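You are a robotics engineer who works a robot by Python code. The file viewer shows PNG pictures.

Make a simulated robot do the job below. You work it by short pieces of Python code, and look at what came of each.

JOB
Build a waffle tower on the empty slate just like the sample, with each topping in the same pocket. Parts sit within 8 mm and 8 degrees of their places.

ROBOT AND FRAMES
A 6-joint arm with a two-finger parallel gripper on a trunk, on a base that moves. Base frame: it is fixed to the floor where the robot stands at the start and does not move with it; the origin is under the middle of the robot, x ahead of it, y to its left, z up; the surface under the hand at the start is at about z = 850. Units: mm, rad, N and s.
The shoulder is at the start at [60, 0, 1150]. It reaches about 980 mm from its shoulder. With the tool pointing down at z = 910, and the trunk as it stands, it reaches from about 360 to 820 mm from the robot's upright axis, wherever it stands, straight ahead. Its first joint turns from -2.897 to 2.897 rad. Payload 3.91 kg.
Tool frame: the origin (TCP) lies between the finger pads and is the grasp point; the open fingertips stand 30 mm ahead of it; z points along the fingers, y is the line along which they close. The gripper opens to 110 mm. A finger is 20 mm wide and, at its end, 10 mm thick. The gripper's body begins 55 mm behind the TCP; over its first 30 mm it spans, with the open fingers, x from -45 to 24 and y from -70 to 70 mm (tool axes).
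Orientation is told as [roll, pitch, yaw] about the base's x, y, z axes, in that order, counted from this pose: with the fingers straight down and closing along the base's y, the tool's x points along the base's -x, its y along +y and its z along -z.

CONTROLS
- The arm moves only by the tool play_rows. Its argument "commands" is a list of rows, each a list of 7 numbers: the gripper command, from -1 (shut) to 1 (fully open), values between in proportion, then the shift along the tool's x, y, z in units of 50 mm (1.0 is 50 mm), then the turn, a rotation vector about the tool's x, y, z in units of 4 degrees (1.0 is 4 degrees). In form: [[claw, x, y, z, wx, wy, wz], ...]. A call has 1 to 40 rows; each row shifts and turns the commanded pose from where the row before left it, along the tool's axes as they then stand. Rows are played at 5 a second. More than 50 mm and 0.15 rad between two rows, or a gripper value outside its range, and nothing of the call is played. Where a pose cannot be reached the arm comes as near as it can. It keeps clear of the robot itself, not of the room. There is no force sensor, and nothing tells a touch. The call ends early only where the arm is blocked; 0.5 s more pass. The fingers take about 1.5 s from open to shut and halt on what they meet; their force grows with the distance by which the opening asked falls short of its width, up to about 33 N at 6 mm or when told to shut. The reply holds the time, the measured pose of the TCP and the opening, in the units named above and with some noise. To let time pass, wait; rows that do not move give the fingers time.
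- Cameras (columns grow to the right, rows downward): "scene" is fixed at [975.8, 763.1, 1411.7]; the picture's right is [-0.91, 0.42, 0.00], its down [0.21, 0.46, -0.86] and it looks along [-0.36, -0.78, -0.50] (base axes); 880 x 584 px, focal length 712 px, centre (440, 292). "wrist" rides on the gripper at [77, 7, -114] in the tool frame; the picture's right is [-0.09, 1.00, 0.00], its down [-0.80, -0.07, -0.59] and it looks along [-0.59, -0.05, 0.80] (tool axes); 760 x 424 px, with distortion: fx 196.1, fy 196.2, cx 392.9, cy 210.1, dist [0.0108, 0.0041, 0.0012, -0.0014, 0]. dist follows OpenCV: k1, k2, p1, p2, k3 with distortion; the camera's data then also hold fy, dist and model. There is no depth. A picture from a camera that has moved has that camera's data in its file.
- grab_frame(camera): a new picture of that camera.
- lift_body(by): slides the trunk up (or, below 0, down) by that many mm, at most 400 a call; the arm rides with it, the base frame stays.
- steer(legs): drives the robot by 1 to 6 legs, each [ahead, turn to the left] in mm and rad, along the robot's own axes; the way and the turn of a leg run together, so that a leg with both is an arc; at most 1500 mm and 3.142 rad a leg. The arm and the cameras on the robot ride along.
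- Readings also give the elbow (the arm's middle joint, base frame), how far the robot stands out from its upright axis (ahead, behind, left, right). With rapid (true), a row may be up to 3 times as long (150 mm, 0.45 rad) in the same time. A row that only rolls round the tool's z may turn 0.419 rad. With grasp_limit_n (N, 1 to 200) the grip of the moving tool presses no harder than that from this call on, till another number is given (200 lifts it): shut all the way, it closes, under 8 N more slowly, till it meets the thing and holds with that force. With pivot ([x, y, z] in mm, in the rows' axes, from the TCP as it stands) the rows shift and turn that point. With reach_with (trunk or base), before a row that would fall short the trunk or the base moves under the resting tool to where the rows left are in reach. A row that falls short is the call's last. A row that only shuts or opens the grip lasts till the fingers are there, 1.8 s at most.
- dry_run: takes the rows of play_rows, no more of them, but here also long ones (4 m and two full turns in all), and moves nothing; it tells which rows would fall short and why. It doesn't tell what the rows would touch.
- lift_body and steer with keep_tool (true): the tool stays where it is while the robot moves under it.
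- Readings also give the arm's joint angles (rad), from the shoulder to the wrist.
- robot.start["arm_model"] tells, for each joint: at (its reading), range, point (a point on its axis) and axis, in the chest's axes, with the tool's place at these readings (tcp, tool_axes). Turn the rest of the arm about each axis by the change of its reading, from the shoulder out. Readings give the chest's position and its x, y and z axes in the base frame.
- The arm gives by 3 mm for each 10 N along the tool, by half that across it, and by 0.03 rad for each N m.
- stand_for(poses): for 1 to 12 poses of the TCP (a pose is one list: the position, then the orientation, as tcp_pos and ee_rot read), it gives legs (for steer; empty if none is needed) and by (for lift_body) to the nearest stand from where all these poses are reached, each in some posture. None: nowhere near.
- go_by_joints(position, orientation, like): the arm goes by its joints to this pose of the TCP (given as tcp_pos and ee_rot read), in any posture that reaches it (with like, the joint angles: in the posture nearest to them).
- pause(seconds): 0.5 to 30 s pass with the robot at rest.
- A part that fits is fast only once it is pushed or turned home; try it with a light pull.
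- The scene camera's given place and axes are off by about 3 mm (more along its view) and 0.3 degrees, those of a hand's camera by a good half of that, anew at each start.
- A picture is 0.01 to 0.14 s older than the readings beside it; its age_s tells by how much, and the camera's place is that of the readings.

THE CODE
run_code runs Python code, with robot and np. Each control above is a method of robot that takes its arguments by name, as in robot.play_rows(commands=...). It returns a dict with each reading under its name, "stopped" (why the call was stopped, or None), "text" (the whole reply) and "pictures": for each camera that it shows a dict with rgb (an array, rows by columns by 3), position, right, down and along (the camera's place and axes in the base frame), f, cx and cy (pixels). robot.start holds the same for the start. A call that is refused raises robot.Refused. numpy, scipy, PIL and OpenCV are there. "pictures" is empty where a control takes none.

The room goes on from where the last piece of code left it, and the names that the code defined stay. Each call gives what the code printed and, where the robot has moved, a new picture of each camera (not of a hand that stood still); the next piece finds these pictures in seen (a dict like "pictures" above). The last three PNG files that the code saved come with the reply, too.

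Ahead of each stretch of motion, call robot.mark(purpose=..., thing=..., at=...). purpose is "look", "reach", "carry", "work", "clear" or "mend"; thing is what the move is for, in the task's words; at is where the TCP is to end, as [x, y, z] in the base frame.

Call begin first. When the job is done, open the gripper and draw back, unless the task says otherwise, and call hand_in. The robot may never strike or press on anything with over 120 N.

Request:
begin()

```text
The code runs in /workdir/runs/start0.
t: 0.0
tcp_pos: [375.3, -205.3, 1169.5]
ee_rot: [0.001, 0.001, -0.001]
finger_gap: 109.9
joint angles: [0.578, 0.024, 0.0, 2.135, 0.0, 0.983, -0.578]
elbow: [102.5, -24.7, 1549.1]
trunk travel left (down, up): [-575.0, 35.0]
robot x, y, heading: [2.6, 6.4, -0.003]
stands out: [433.0, 260.0, 263.0, 276.0]
chest position: [0.0, -0.1, 1148.9]
chest axes: [[1.0, 0.0, 0.0], [0.0, 1.0, 0.0], [0.0, 0.0, 1.0]]
at 0 s; pictures: scene, wrist
```

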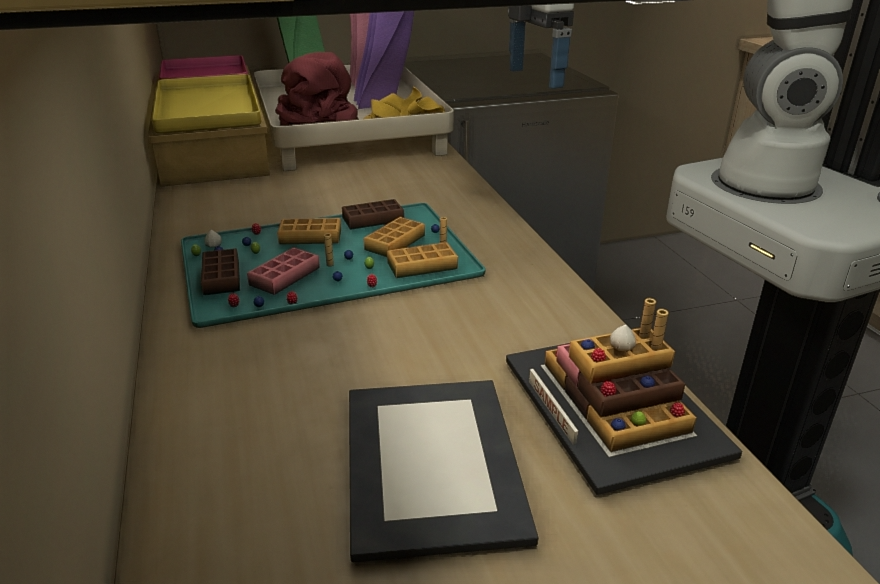

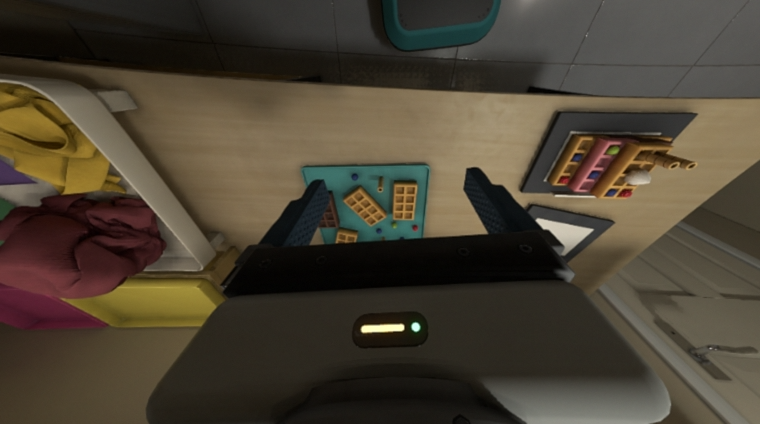

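```python
import numpy as np, cv2
from PIL import Image
print(robot.start.keys())
for k,v in robot.start.items():
    if k not in('pictures',): print(k, v)
P=robot.start['pictures']
for c in P:
    print(c,{k:v for k,v in P[c].items() if k!='rgb'})
def crop(img,x0,y0,x1,y1,s,name):
    a=cv2.resize(img[y0:y1,x0:x1],None,fx=s,fy=s,interpolation=cv2.INTER_CUBIC)
    Image.fromarray(a).save(name)
sc=P['scene']['rgb']
crop(sc,490,280,760,510,4,'a.png')
crop(sc,170,180,500,340,4,'b.png')
crop(P['wrist']['rgb'],500,90,720,270,5,'c.png')
```

```text
dict_keys(['stopped', 'text', 't', 'tcp_pos', 'ee_rot', 'finger_gap', 'joint angles', 'elbow', 'trunk travel left (down, up)', 'robot x, y, heading', 'stands out', 'chest position', 'chest axes', 'pictures', 'arm_model'])
stopped None
text t: 0.0
tcp_pos: [375.3, -205.3, 1169.5]
ee_rot: [0.001, 0.001, -0.001]
finger_gap: 109.9
joint angles: [0.578, 0.024, 0.0, 2.135, 0.0, 0.983, -0.578]
elbow: [102.5, -24.7, 1549.1]
trunk travel left (down, up): [-575.0, 35.0]
robot x, y, heading: [2.6, 6.4, -0.003]
stands out: [433.0, 260.0, 263.0, 276.0]
chest position: [0.0, -0.1, 1148.9]
chest axes: [[1.0, 0.0, 0.0], [0.0, 1.0, 0.0], [0.0, 0.0, 1.0]]
t 0.0
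tcp_pos [375.3, -205.3, 1169.5]
ee_rot [0.001, 0.001, -0.001]
finger_gap 109.9
joint angles [0.578, 0.024, 0.0, 2.135, 0.0, 0.983, -0.578]
elbow [102.5, -24.7, 1549.1]
trunk travel left (down, up) [-575.0, 35.0]
robot x, y, heading [2.6, 6.4, -0.003]
stands out [433.0, 260.0, 263.0, 276.0]
chest position [0.0, -0.1, 1148.9]
chest axes [[1.0, 0.0, 0.0], [0.0, 1.0, 0.0], [0.0, 0.0, 1.0]]
arm_model {'at': [0.5784, 0.02443, 0.0, 2.13454, 0.0, 0.98262, -0.57823], 'range': [[-2.86234, 2.86234], [-1.46608, 2.05949], [0.0, 0.0], [0.03491, 2.56563], [-2.86234, 2.86234], [-2.00713, 2.00713], [-3.00197, 3.00197]], 'point': [[60.0, 0.0, -159.8], [59.9, 0.0, 0.2], [62.4, -1.6, 120.1], [99.8, -26.0, 399.1], [199.8, -91.3, 364.9], [375.1, -205.8, 225.3], [375.1, -205.8, 155.3]], 'axis': [[0.0, 0.0, -1.0], [0.5467, 0.8373, 0.0], [0.0, 0.0, 0.0], [0.5467, 0.8373, 0.0], [0.6967, -0.4548, -0.5548], [0.5467, 0.8374, 0.0], [0.0, 0.0, -1.0]], 'slides': [False, False, False, False, False, False, False], 'tcp': [375.1, -205.8, 20.3], 'tool_axes': [[-1.0, 0.0001, 0.0], [0.0001, 1.0, 0.0], [0.0, 0.0, -1.0]]}
scene {'position': array([ 975.8,  763.1, 1411.7]), 'right': array([-0.9085,  0.4178,  0.    ]), 'down': array([ 0.2104,  0.4576, -0.8639]), 'along': array([-0.3609, -0.7849, -0.5036]), 'f': 711.5, 'cx': 440.0, 'cy': 292.0, 'age_s': 0.109}
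wrist {'position': array([ 297.7, -199.4, 1283.9]), 'right': array([0.0891, 0.996 , 0.002 ]), 'down': array([ 0.8013, -0.0729,  0.5939]), 'along': array([ 0.5917, -0.0513, -0.8046]), 'f': 196.1, 'cx': 392.9, 'cy': 210.1, 'fy': 196.2, 'dist': array([ 0.0108,  0.0041,  0.0012, -0.0014,  0.    ]), 'model': 'radial', 'age_s': 0.086}
at 0 s; pictures: a.png, b.png, c.png
```

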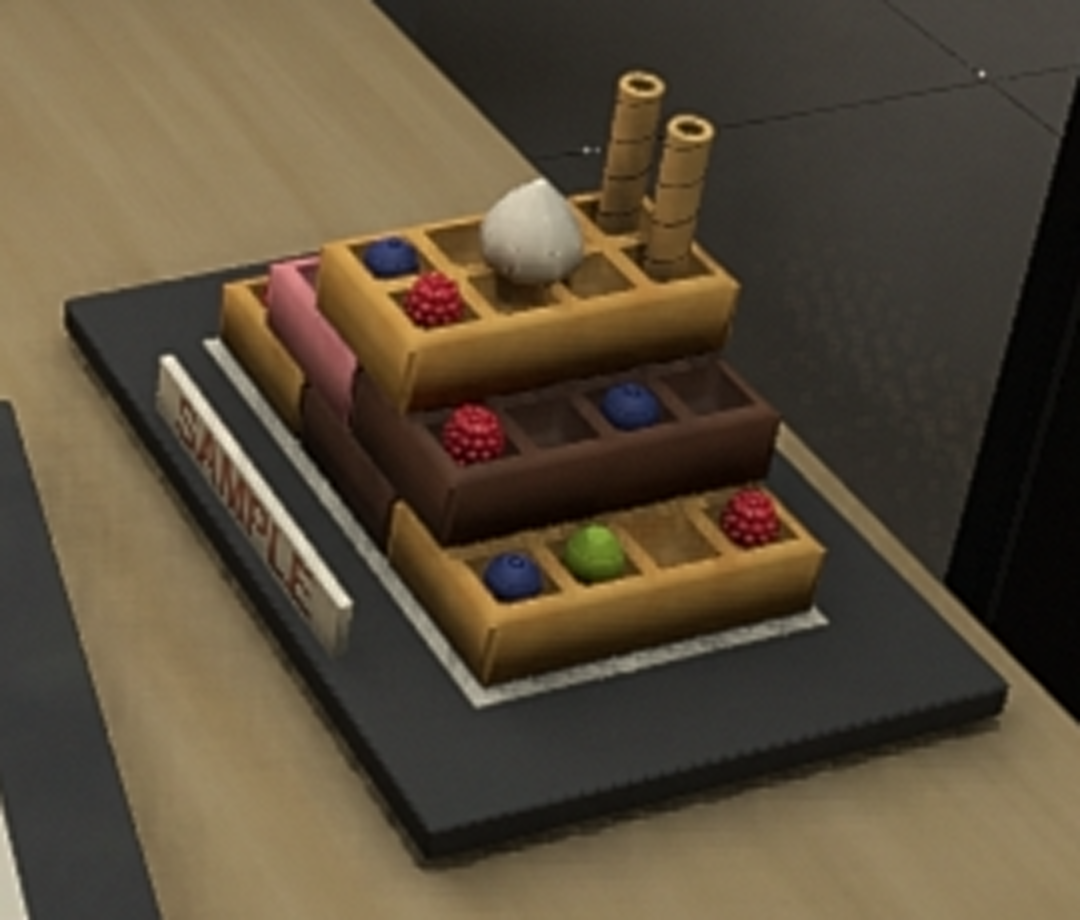

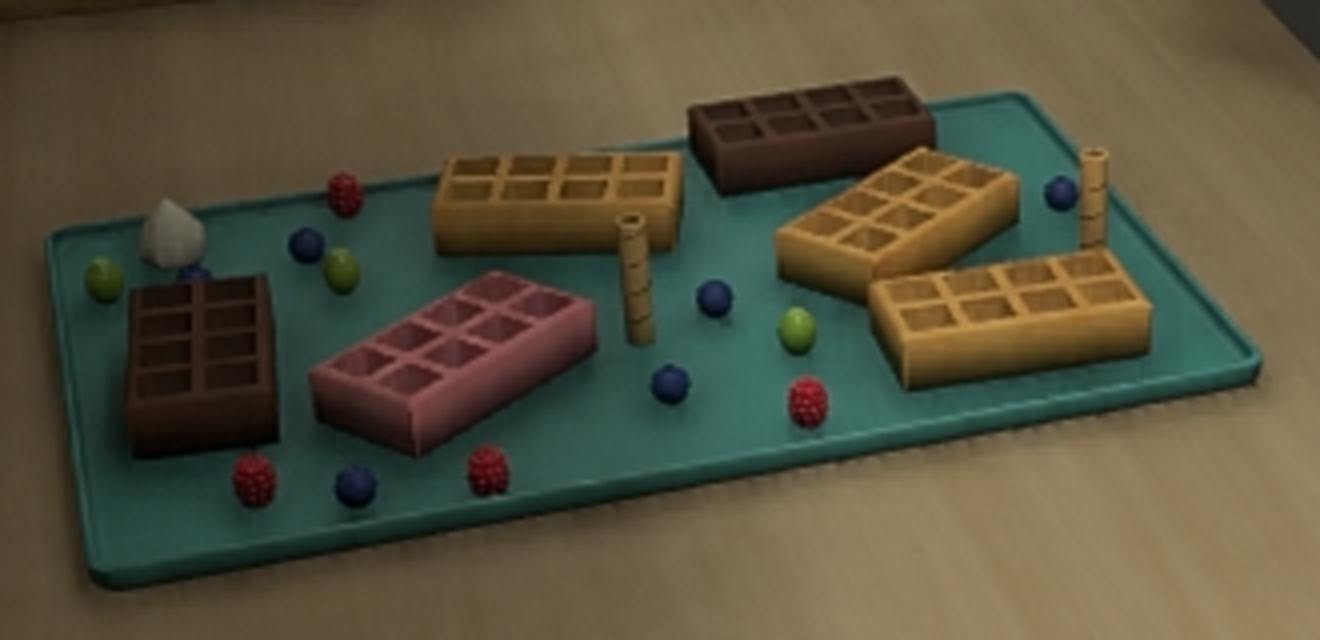

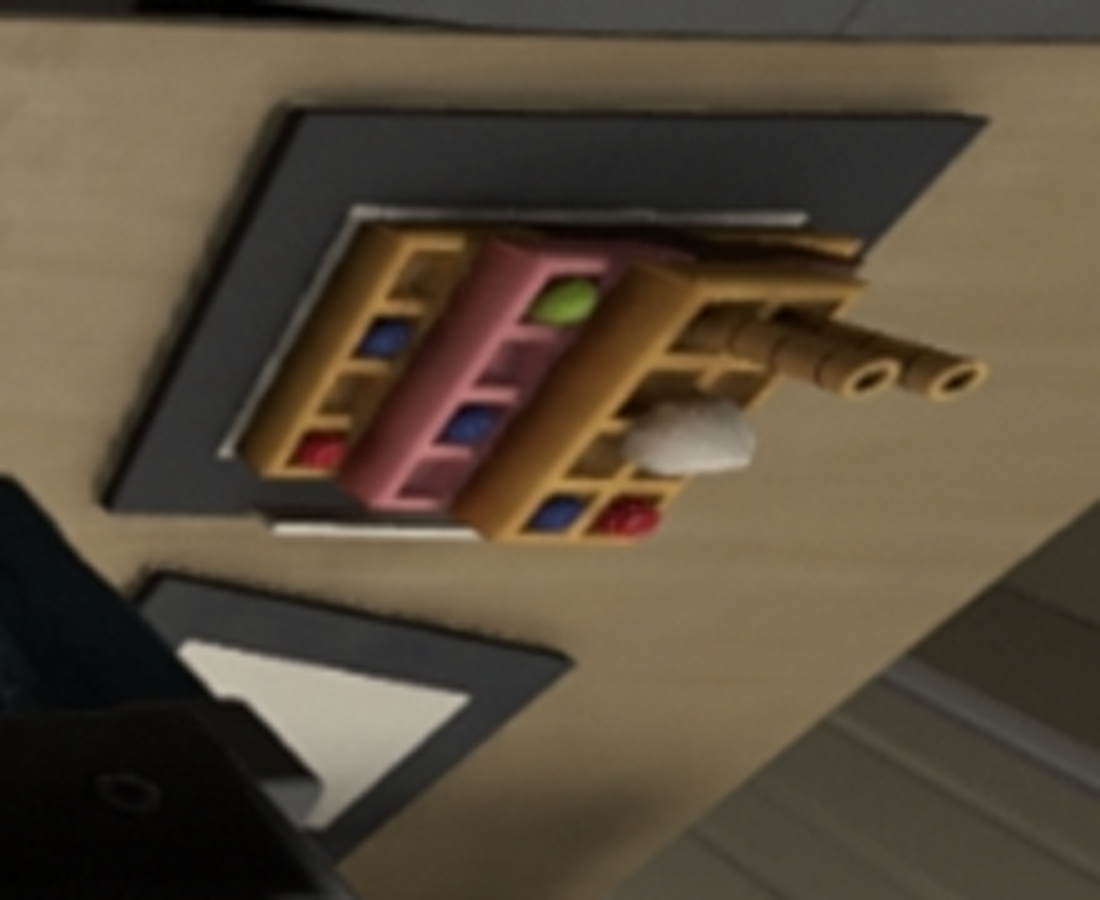

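```python
def avg(cam,n=8):
    L=[robot.grab_frame(camera=cam) for i in range(n)]
    p=dict(L[-1]['pictures'][cam]); 
    p['rgb']=np.mean([l['pictures'][cam]['rgb'].astype(float) for l in L],0).round().astype(np.uint8)
    p['position']=np.mean([l['pictures'][cam]['position'] for l in L],0)
    for k in('right','down','along'):
        p[k]=np.mean([l['pictures'][cam][k] for l in L],0)
    return p,L[-1]
S0,r=avg('scene'); W0,r=avg('wrist')
print(r['text'])
def Rcam(p): return np.array([p['right'],p['down'],p['along']],float)
def Kd(p):
    K=np.array([[p['f'],0,p['cx']],[0,p.get('fy',p['f']),p['cy']],[0,0,1.]])
    return K,np.array(p.get('dist',np.zeros(5)),float)
def ray(p,uv):
    K,d=Kd(p)
    n=cv2.undistortPoints(np.array(uv,float).reshape(-1,1,2),K,d).reshape(-1,2)
    v=np.c_[n,np.ones(len(n))]@Rcam(p)
    return v/np.linalg.norm(v,axis=1,keepdims=True)
def onz(p,uv,z):
    v=ray(p,uv); t=(np.array(z)-p['position'][2])/v[:,2]
    return p['position']+v*t[:,None]
def proj(p,X):
    K,d=Kd(p); Xc=(np.array(X,float).reshape(-1,3)-p['position'])@Rcam(p).T
    return cv2.projectPoints(Xc,np.zeros(3),np.zeros(3),K,d)[0].reshape(-1,2)
def tri(obs):
    A=np.zeros((3,3));b=np.zeros(3)
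    for p,uv in obs:
        v=ray(p,uv)[0];M=np.eye(3)-np.outer(v,v);A+=M;b+=M@p['position']
    X=np.linalg.solve(A,b)
    return X,[np.round(proj(p,X)[0]-uv,1) for p,uv in obs]
def gam(img,g=0.7): return (255*(img/255.)**g).astype(np.uint8)
def zoom(p,x0,y0,x1,y1,s,name,g=0.8,grid=10,pts=None,lines=None):
    img=p['rgb'] if isinstance(p,dict) else p
    a=cv2.resize(gam(img[y0:y1,x0:x1],g),None,fx=s,fy=s,interpolation=cv2.INTER_CUBIC)
    a=np.ascontiguousarray(a)
    f=lambda q:(int(round(((q[0]-x0+.5)*s-.5)*16)),int(round(((q[1]-y0+.5)*s-.5)*16)))
    if grid:
        for x in range(-(-x0//grid)*grid,x1,grid):
            X=int((x-x0+.5)*s); cv2.line(a,(X,0),(X,8),(255,255,0),1)
            if x%(2*grid)==0: cv2.putText(a,str(x),(X-12,20),0,.4,(255,255,0),1)
        for y in range(-(-y0//grid)*grid,y1,grid):
            Y=int((y-y0+.5)*s); cv2.line(a,(0,Y),(8,Y),(255,255,0),1)
            if y%(2*grid)==0: cv2.putText(a,str(y),(10,Y+4),0,.4,(255,255,0),1)
    if lines is not None:
        for l in lines:
            for i in range(len(l)-1): cv2.line(a,f(l[i]),f(l[i+1]),(0,255,255),1,cv2.LINE_AA,4)
    if pts is not None:
        for q in pts: cv2.circle(a,f(q),40,(0,255,0),1,cv2.LINE_AA,4)
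    Image.fromarray(a).save(name)
zoom(S0,0,0,880,584,1.6,'a.png',g=0.55,grid=0)
zoom(W0,0,0,760,424,2,'b.png',g=0.55,grid=0)
zoom(S0,495,285,755,505,5,'c.png')
```

```text
taken
at 0 s; pictures: a.png, b.png, c.png
```

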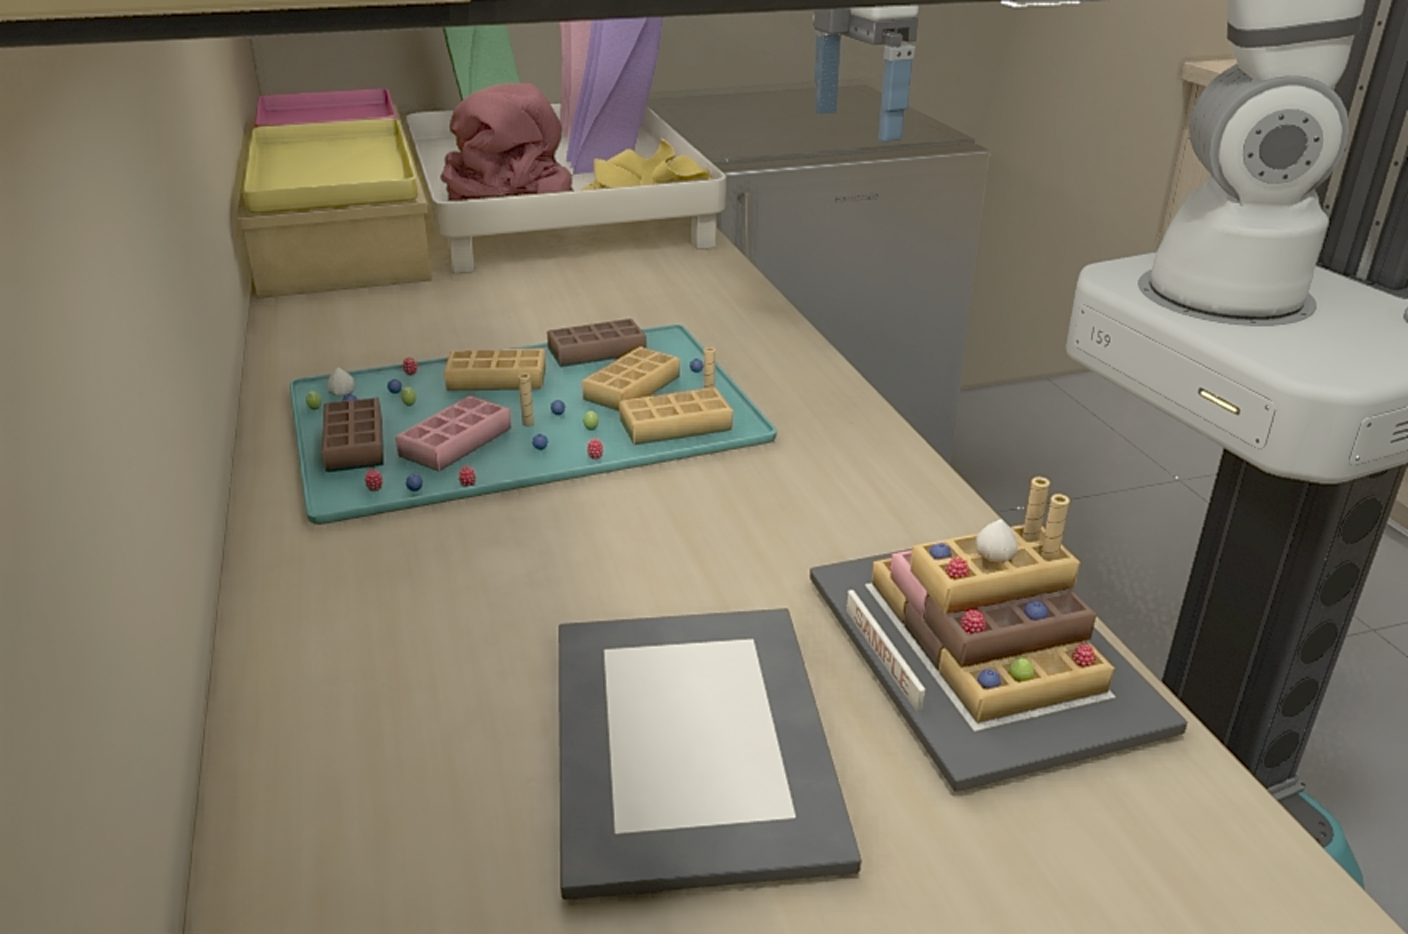

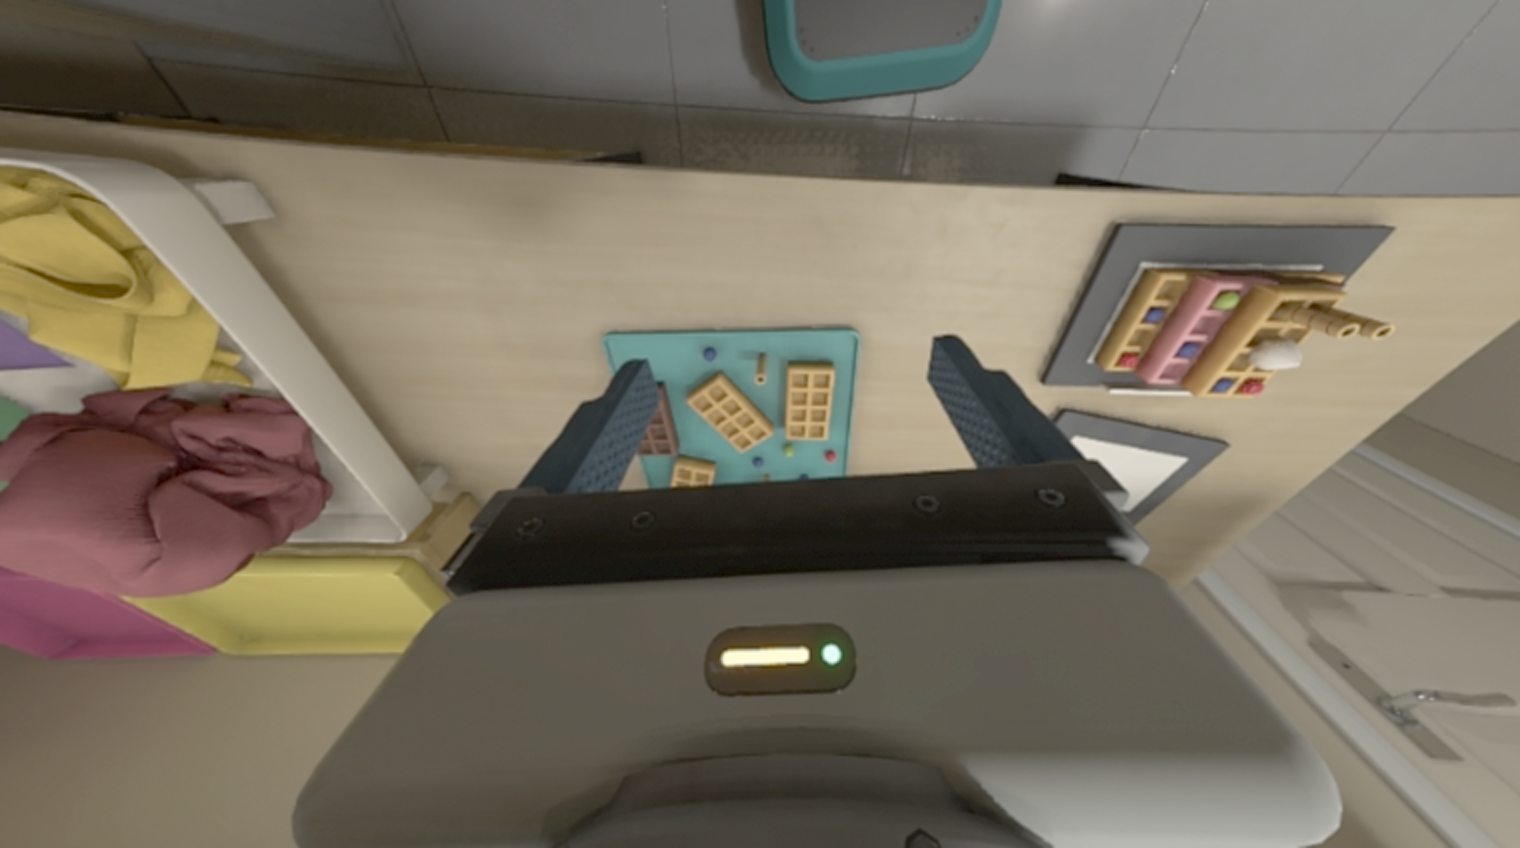

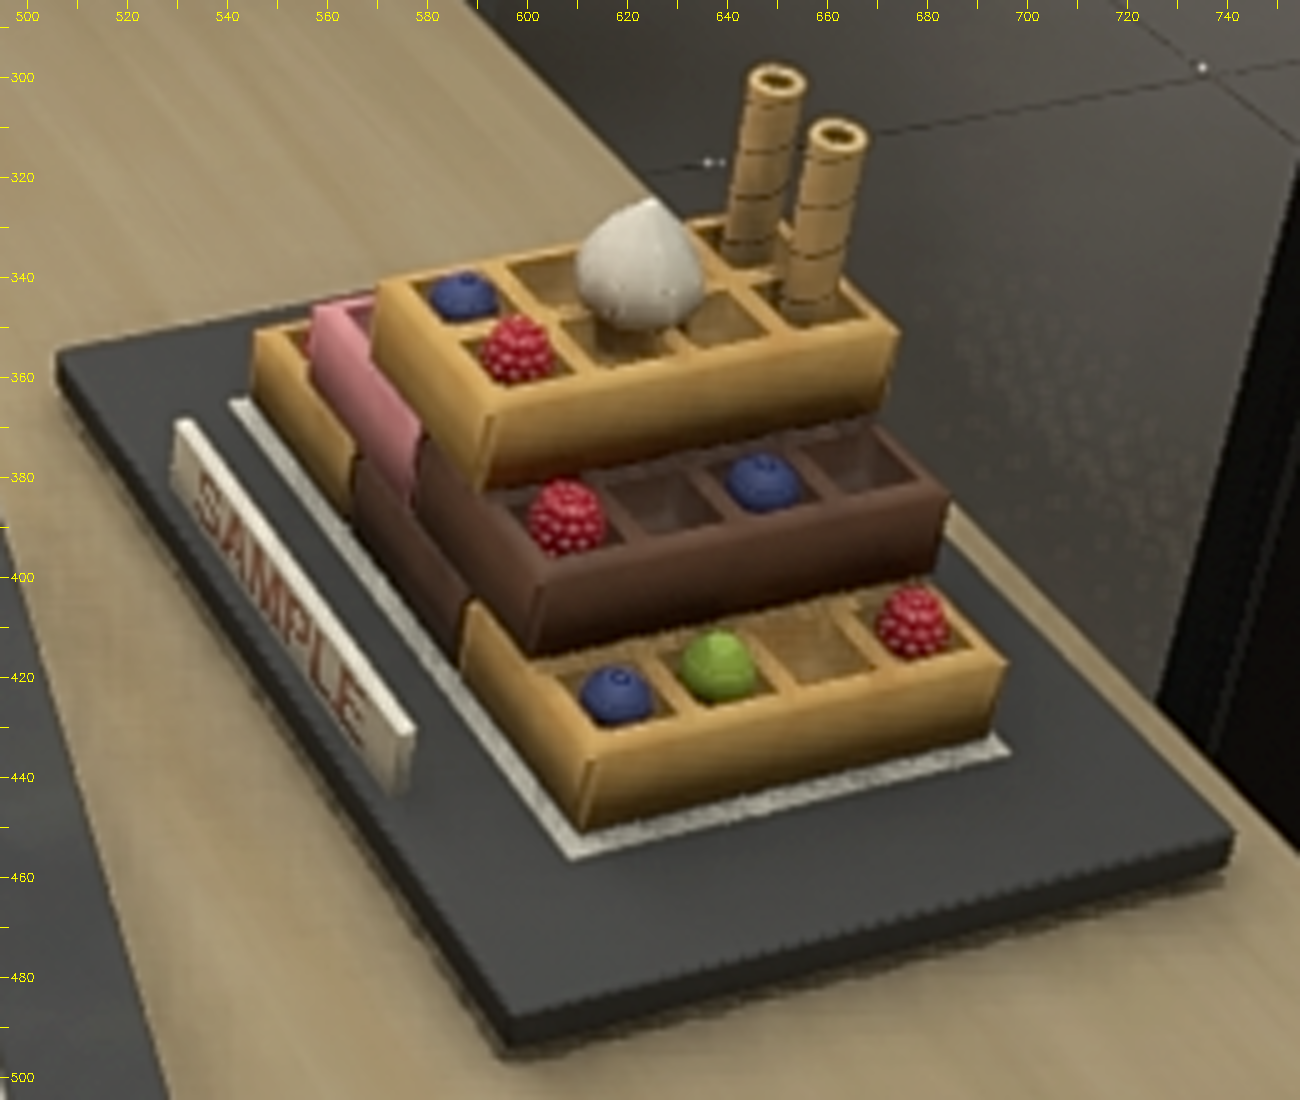

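```python
np.set_printoptions(precision=1,suppress=True,linewidth=160)
print('wall',onz(S0,[(158,180),(118,582)],850))
print('edge',onz(S0,[(450,143),(878,580)],850))
print('tray',onz(S0,[(182,238),(428,204),(485,270),(194,324)],857))
print('slate',onz(S0,[(349,390),(493,381),(537,540),(351,556)],858))
print('paper',onz(S0,[(378,406),(471,400),(496,511),(385,520)],858))
print('sample slate',onz(S0,[(506,355),(741,450),(597,487)],858))
print('sample paper',onz(S0,[(540,364.5),(696,434.5),(608.5,456)],858))
zoom(S0,0,0,760,60,2,'a.png',g=0.5)
zoom(S0,335,370,555,575,5,'b.png')
zoom(W0,510,100,710,270,6,'c.png')
```

```text
wall [[ 923.9 -799.3  850. ]
 [1065.1  246.2  850. ]]
edge [[ 248.7 -759.8  850. ]
 [ 426.1  537.7  850. ]]
tray [[ 915.7 -466.7  857. ]
 [ 456.3 -423.3  857. ]
 [ 481.6 -135.6  857. ]
 [ 937.6 -166.2  857. ]]
slate [[783.9  73.6 858. ]
 [611.7 132.6 858. ]
 [692.7 372.  858. ]
 [862.1 314.7 858. ]]
paper [[761.9 118.  858. ]
 [654.3 154.9 858. ]
 [711.3 323.3 858. ]
 [817.4 287.4 858. ]]
sample slate [[568.7  89.6 858. ]
 [419.7 359.8 858. ]
 [599.1 338.8 858. ]]
sample paper [[538.6 127.1 858. ]
 [447.5 318.8 858. ]
 [560.1 305.7 858. ]]
at 0 s; pictures: a.png, b.png, c.png
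```

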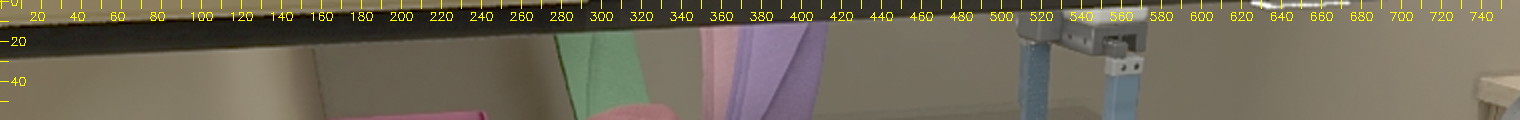

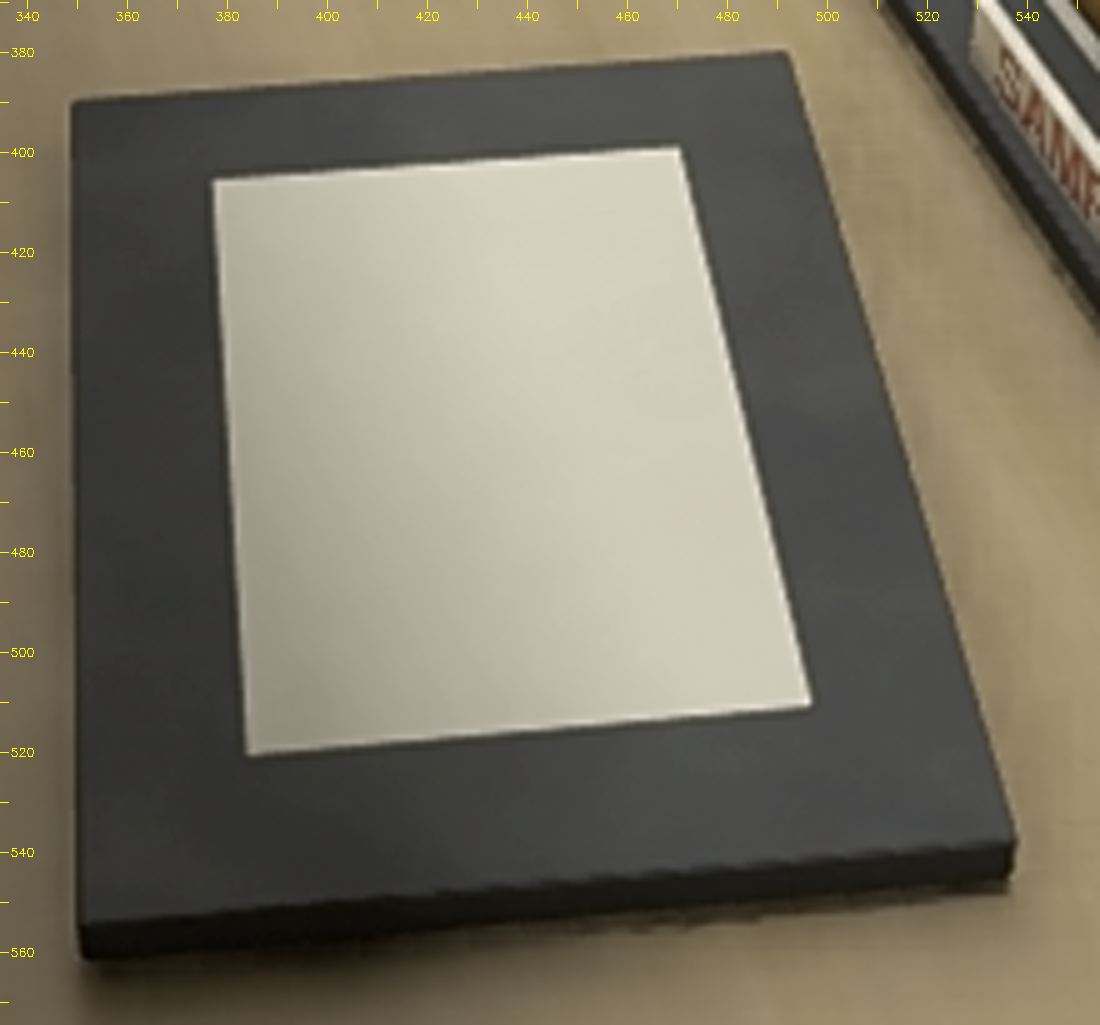

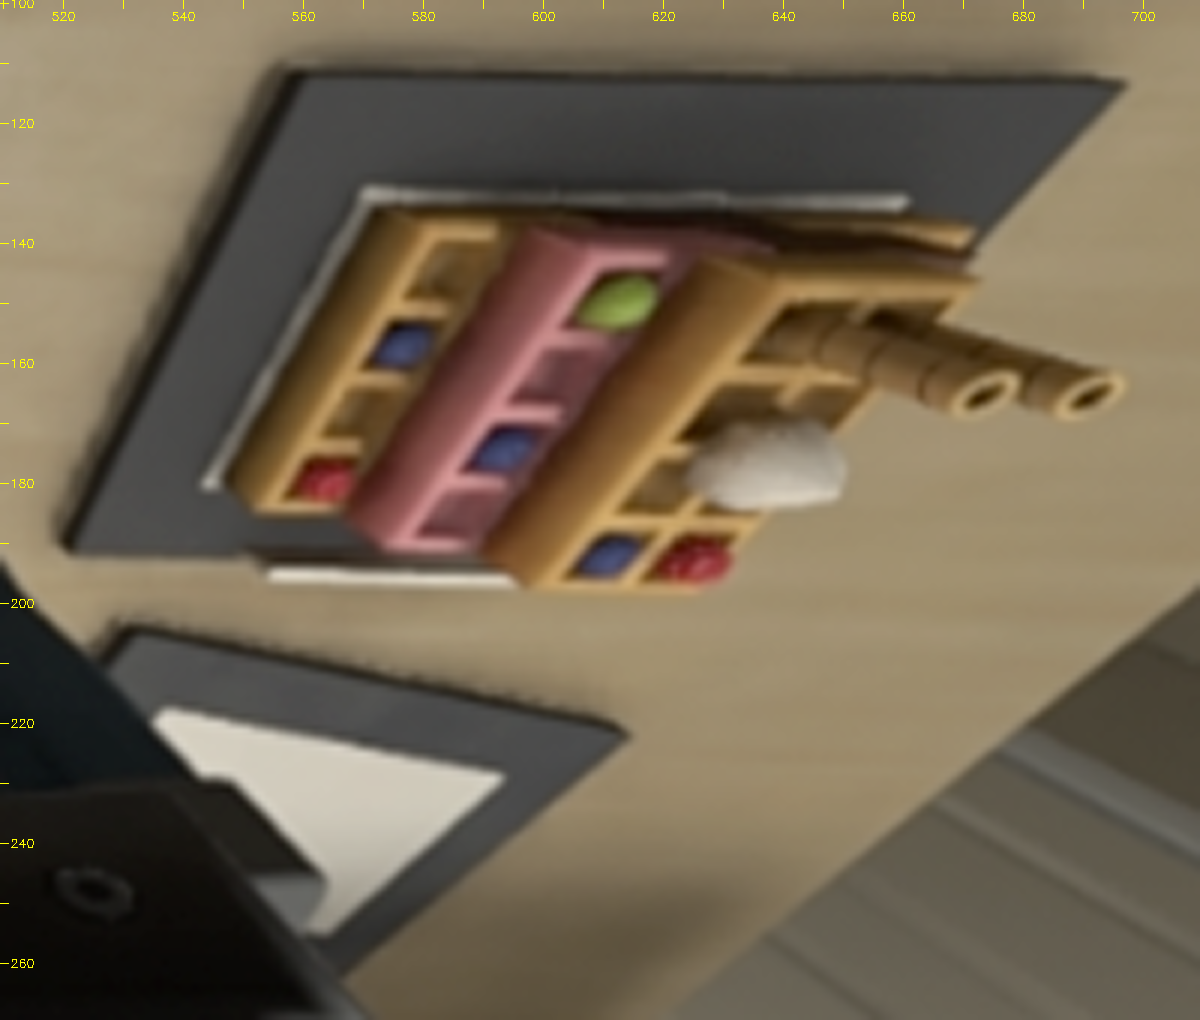

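```python
zoom(S0,175,210,345,330,8,'a.png',g=0.65)
zoom(S0,320,190,490,310,8,'b.png',g=0.65)
zoom(W0,295,155,440,250,9,'c.png',g=0.7)
```

```text
at 0 s; pictures: a.png, b.png, c.png
```

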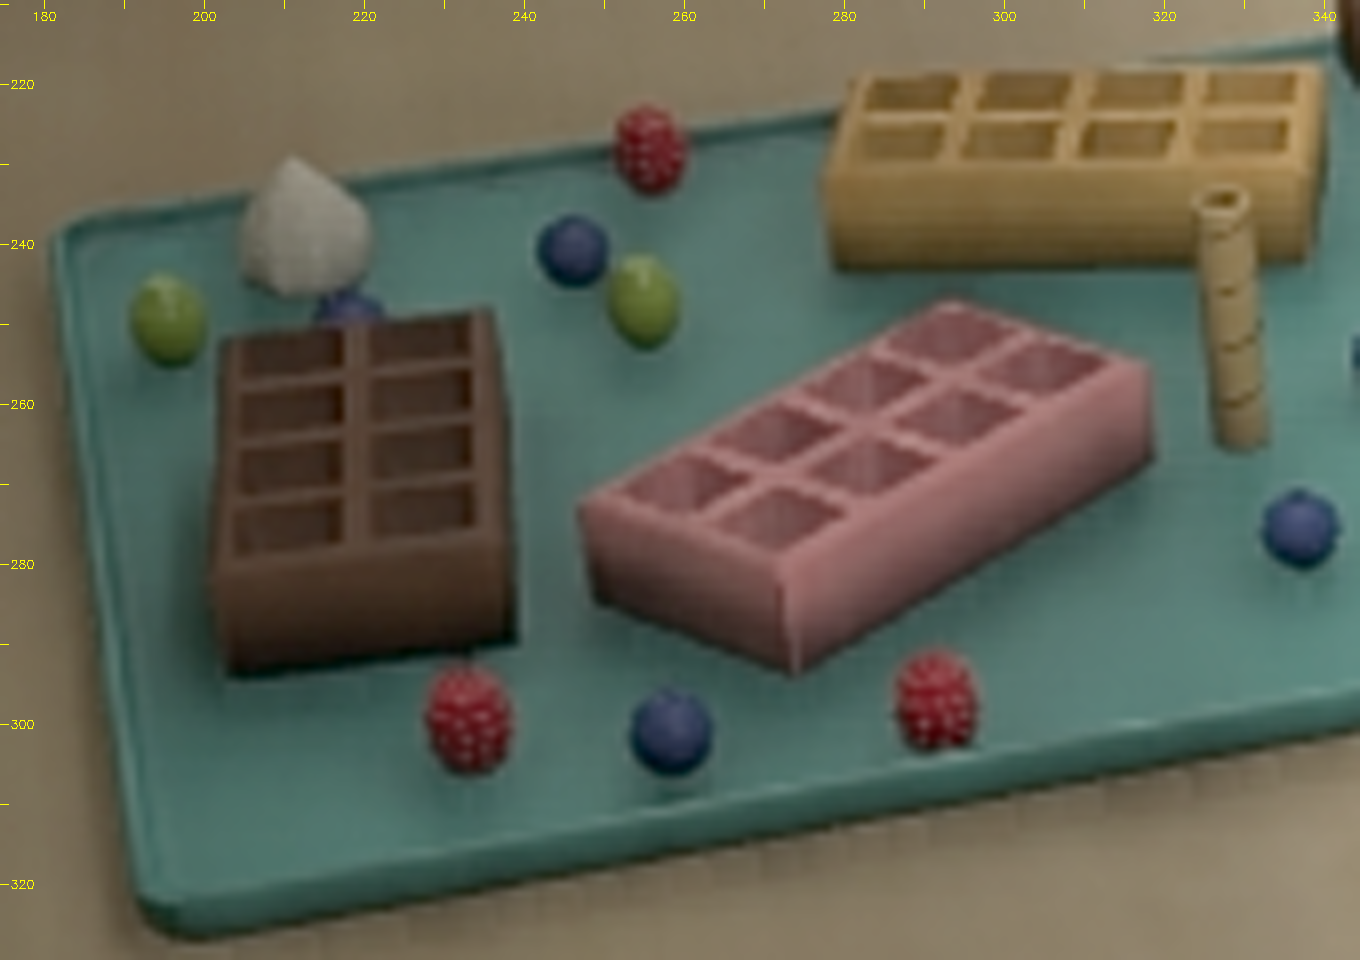

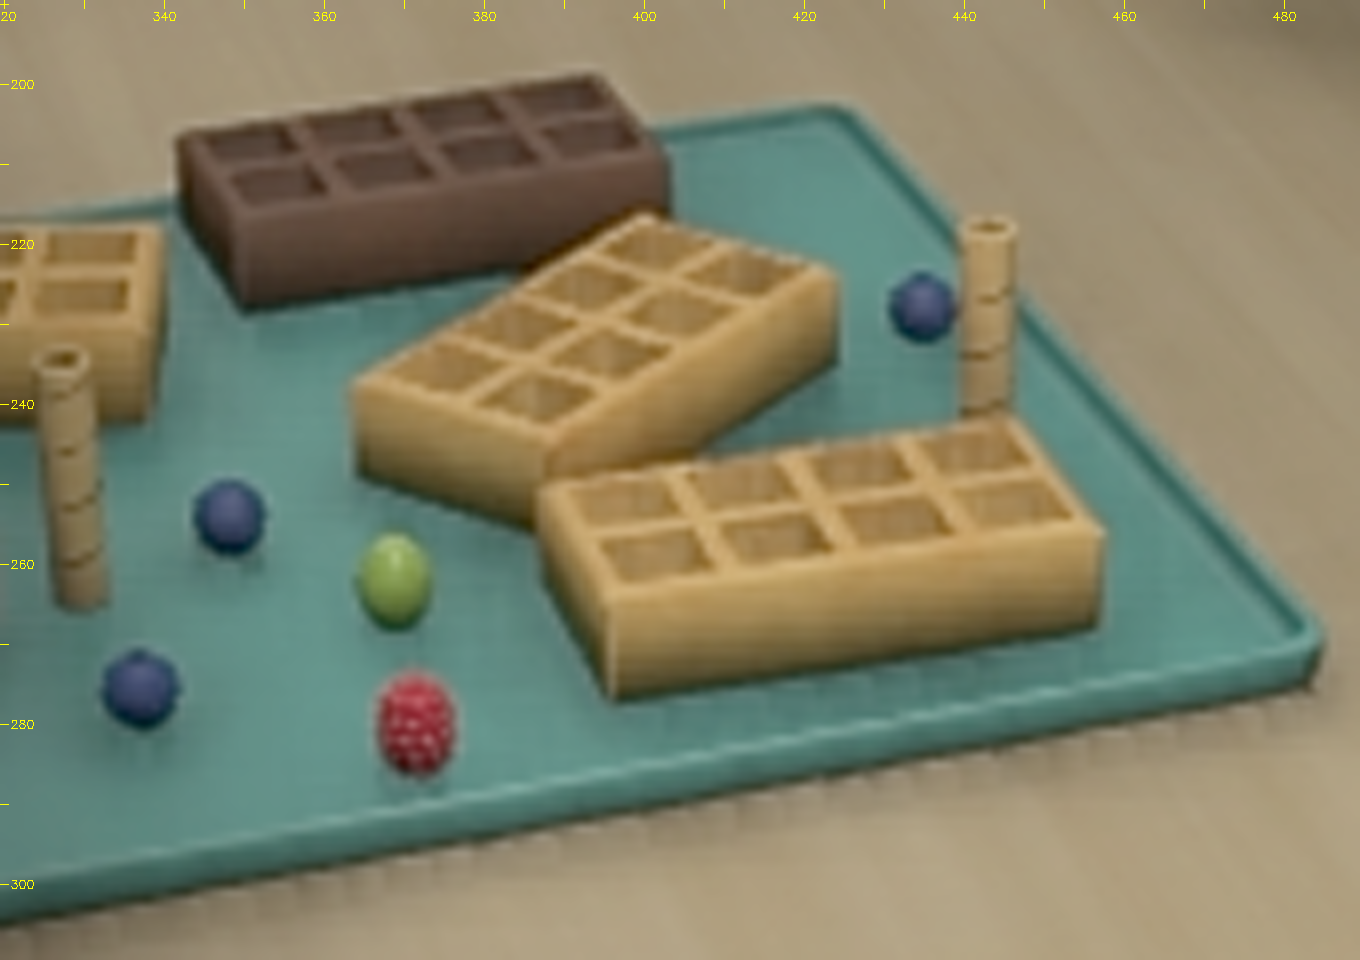

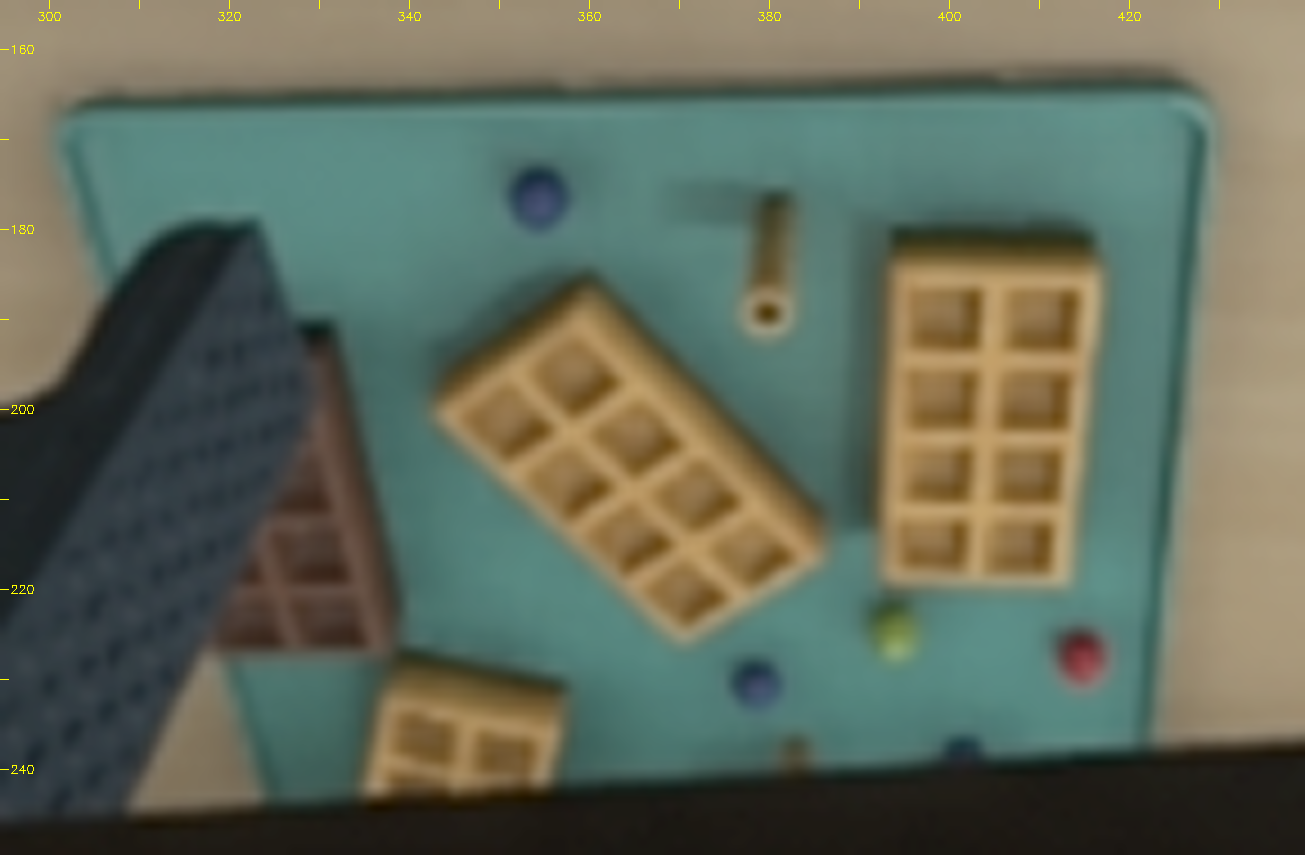

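```python
def Z(x0,y0,s): return lambda X,Y:(x0+(X+.5)/s-.5,y0+(Y+.5)/s-.5)
sa=Z(175,210,8); sb=Z(320,190,8); wc=Z(295,155,9); ss=Z(495,285,5); ws=Z(510,100,6); se=Z(335,370,5)
pairs={
'G1a':(sb(1010,416),wc(892,262)),'G1b':(sb(1106,530),wc(1103,262)),'G1c':(sb(610,597),wc(1072,587)),'G1d':(sb(538,484),wc(880,585)),
'G2a':(sb(645,212),wc(432,406)),'G2b':(sb(838,270),wc(588,297)),'G2c':(sb(550,440),wc(826,552)),'G2d':(sb(350,380),wc(682,646)),
'b1':(sb(923,307),wc(538,198)),'w1':(sb(989,227),wc(767,312)),'g1':(sb(395,581),wc(894,630)),'r1':(sb(416,725),wc(1081,655)),'b2':(sb(229,517),wc(756,684)),
'sw1':(ss(776,80),ws(985,393)),'sw2':(ss(838,134),ws(1090,394)),'cream_tip':(ss(652,200),ws(846,470)),'cream_c':(ss(640,270),ws(760,466)),
'sb':(ss(464,297),ws(610,555)),'sr':(ss(518,350),ws(698,560)),
'slateA':(ss(57,353),ws(68,552)),'slateB':(ss(1236,831),ws(1128,85)),
'papA':(ss(229,401),ws(202,489)),'papB':(ss(1012,751),ws(910,198)),
'topA':(ss(378,281),ws(528,590)),'topB':(ss(900,331),ws(982,281)),
'eslA':(se(788,51),ws(135,630)),'eslB':(se(1017,838),ws(632,735)),'epA':(se(681,147),ws(164,709)),'epB':(se(812,705),ws(505,775)),'epC':(se(247,755),ws(326,935)),
}
for k,(a,b) in pairs.items():
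    print(k,*tri([(S0,a),(W0,b)]))
```

```text
G1a [ 516.6 -215.6  881. ] [array([-0.9, -0.5]), array([ 0.4, -0.6])]
G1b [ 521.2 -161.   880.7] [array([-1.3, -0.6]), array([ 0.5, -0.8])]
G1c [ 625.4 -171.9  883.9] [array([-1.5, -1. ]), array([ 0.5, -0.9])]
G1d [ 619.8 -227.3  882.7] [array([-1.7, -1.2]), array([ 0.6, -1.1])]
G2a [ 548.3 -343.2  882.4] [array([-0.9, -0.7]), array([ 0.4, -0.7])]
G2b [ 520.3 -295.8  881.5] [array([-0.4, -0.3]), array([ 0.2, -0.3])]
G2c [ 609.2 -243.1  882. ] [array([-0.6, -0.4]), array([ 0.2, -0.4])]
G2d [ 638.4 -288.8  882.9] [array([-1.2, -1.1]), array([ 0.5, -0.9])]
b1 [ 497.1 -305.8  864.9] [array([-1.4, -0.9]), array([ 0.6, -1.1])]
w1 [ 509.3 -244.8  912. ] [array([-1.6, -0.9]), array([ 0.7, -1.2])]
g1 [ 651.5 -226.3  867.2] [array([-1.3, -1. ]), array([ 0.4, -0.8])]
r1 [ 667.9 -168.8  866.3] [array([-1.4, -1. ]), array([ 0.4, -0.8])]
b2 [ 672.  -272.1  864.9] [array([-1.2, -1. ]), array([ 0.4, -0.8])]
sw1 [464.7 225.3 990.6] [array([-1.5,  0.2]), array([ 1.7, -0.7])]
sw2 [467.5 250.2 990.7] [array([-1.6,  0.3]), array([ 1.9, -0.7])]
cream_tip [498.7 231.7 971.1] [array([ 0.4, -0.1]), array([-0.5,  0.2])]
cream_c [504.  232.7 953.7] [array([-2.4,  0.2]), array([ 1.9, -1. ])]
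sb [539.1 215.7 945.9] [array([-1.9, -0. ]), array([ 1.2, -0.7])]
sr [542.2 241.3 948.3] [array([-1.7,  0. ]), array([ 1.1, -0.6])]
slateA [575.5  96.4 864.7] [array([-1.8, -0.4]), array([ 0.7, -0.8])]
slateB [430.1 367.3 866.8] [array([-1.3,  0.3]), array([ 1.2, -0.6])]
papA [548.3 137.9 868. ] [array([-1.9, -0.3]), array([ 0.9, -0.8])]
papB [458.4 327.3 868. ] [array([-1.7,  0.3]), array([ 1.4, -0.7])]
topA [552.1 199.2 944.1] [array([-2.3, -0.1]), array([ 1.4, -0.9])]
topB [455.  267.  943.9] [array([-1.9,  0.3]), array([ 2. , -0.9])]
eslA [617.9 136.3 865.2] [array([-2. , -0.5]), array([ 0.8, -0.8])]
eslB [696.6 374.7 867.2] [array([-2.3, -0.3]), array([ 0.9, -0.5])]
epA [661.4 161.5 867.8] [array([-2.4, -0.7]), array([ 0.8, -0.9])]
epB [716.5 330.1 868.2] [array([-2. , -0.4]), array([ 0.7, -0.5])]
epC [823.7 294.7 869. ] [array([-2.8, -1.1]), array([ 0.7, -0.7])]
at 0 s; pictures: none, as the robot has not moved
```

```python
zoom(W0,260,0,640,120,4,'a.png',g=0.45)
zoom(S0,650,130,880,584,2.5,'b.png',g=0.5,grid=20)
wa=Z(0,0,2)
for z in (0,100): print(z,onz(W0,[wa(640,155),wa(643,165),wa(1058,175),wa(1190,190),wa(115,115)],z))
for z in (100,200,250): print('base',z,onz(W0,[wa(810,101),wa(930,89),wa(765,30),wa(1000,10)],z))
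print('edge',onz(W0,[wa(300,135),wa(800,174),wa(1300,194)],853))
T0={'cream':(sa(305,235),868),'gA':(sa(168,320),867),'gB':(sa(643,301),867),'gC':(sb(395,581),867),
'bA':(sa(350,325),865),'bB':(sa(573,251),865),'bC':(sa(672,731),865),'bD':(sb(140,688),865),'bE':(sb(229,517),865),'bF':(sb(923,307),865),
'rA':(sa(650,150),866.5),'rB':(sa(468,719),866.5),'rC':(sa(936,701),866.5),'rD':(sb(416,725),866.5),'wA':(sb(62,360),912),'wB':(sb(989,227),912)}
n=np.array([.991,-.135]);
for k,(uv,z) in T0.items():
    X=onz(S0,[uv],z)[0]; print(k,X,'perp',round(X[:2]@n))
Wc={'C2':[sa(220,340),sa(493,307),sa(513,540),sa(212,572)],'P':[sa(576,505),sa(953,298),sa(1152,366),sa(785,562)],'G3':[sa(850,70),sa(1325,62),sa(1322,163),sa(822,172)],'C1':[sb(175,133),sb(600,73),sb(668,150),sb(240,214)],
'G1':[sb(1010,416),sb(1106,530),sb(610,597),sb(538,484)],'G2':[sb(645,212),sb(838,270),sb(550,440),sb(350,380)]}
for k,v in Wc.items():
    X=onz(S0,v,882);print(k,X[:,:2].tolist().__repr__()[:0],X[:,:2].ravel(),X.mean(0),np.linalg.norm(X-np.roll(X,1,0),axis=1))
```

```text
0 [[  318.5  -593.9     0. ]
 [  341.1  -592.9     0. ]
 [  467.3   544.3     0. ]
 [  541.7   920.2     0. ]
 [  159.2 -1836.      0. ]]
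100 [[  316.9  -563.2   100. ]
 [  337.7  -562.3   100. ]
 [  454.1   486.4   100. ]
 [  522.7   833.    100. ]
 [  170.  -1708.5   100. ]]
base 100 [[ 249.9 -136.4  100. ]
 [ 254.   139.5  100. ]
 [ 125.5 -226.3  100. ]
 [ 142.5  268.   100. ]]
base 200 [[ 253.9 -141.7  200. ]
 [ 257.7  110.9  200. ]
 [ 140.  -224.1  200. ]
 [ 155.6  228.5  200. ]]
base 250 [[ 255.9 -144.4  250. ]
 [ 259.6   96.6  250. ]
 [ 147.3 -222.9  250. ]
 [ 162.1  208.8  250. ]]
edge [[ 270.  -617.2  853. ]
 [ 331.5 -188.5  853. ]
 [ 394.2  277.4  853. ]]
cream [ 868.9 -416.1  868. ] perp 917
gA [ 901.9 -388.5  867. ] perp 946
gB [ 808.6 -355.4  867. ] perp 849
gC [ 650.7 -222.6  867. ] perp 675
bA [ 866.9 -374.1  865. ] perp 910
bB [ 816.7 -390.2  865. ] perp 862
bC [ 841.3 -178.1  865. ] perp 858
bD [ 710.9 -204.4  865. ] perp 732
bE [ 671.4 -267.9  865. ] perp 702
bF [ 496.4 -301.3  865. ] perp 533
rA [ 790.9 -431.5  866.5] perp 842
rB [ 875.3 -195.8  866.5] perp 894
rC [ 794.2 -165.8  866.5] perp 809
rD [ 667.1 -164.8  866.5] perp 683
wA [ 706.3 -259.7  912. ] perp 735
wB [ 508.5 -240.3  912. ] perp 536
C2  [ 895.6 -343.   842.  -334.8  857.7 -232.8  912.  -244. ] [ 876.8 -288.6  882. ] [100.3  54.2 103.2  55.5]
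P  [ 843.8 -241.8  754.5 -299.1  725.8 -252.1  812.3 -202.4] [ 784.1 -248.9  882. ] [ 50.4 106.1  55.1  99.8]
G3  [ 746.3 -421.   648.  -380.6  664.9 -329.9  764.7 -370.8] [ 706.  -375.6  882. ] [ 53.5 106.3  53.5 107.8]
C1  [ 630.4 -427.8  527.3 -419.8  529.8 -370.7  631.2 -377.7] [ 579.7 -399.   882. ] [ 50.1 103.4  49.2 101.7]
G1  [ 516.9 -211.5  521.4 -156.2  623.3 -171.2  618.5 -223.5] [ 570.  -190.6  882. ] [102.3  55.5 103.   52.4]
G2  [ 547.7 -340.5  520.5 -293.6  608.9 -241.4  637.3 -286. ] [ 578.6 -290.4  882. ] [104.9  54.2 102.7  52.8]
at 0 s; pictures: a.png, b.png
```

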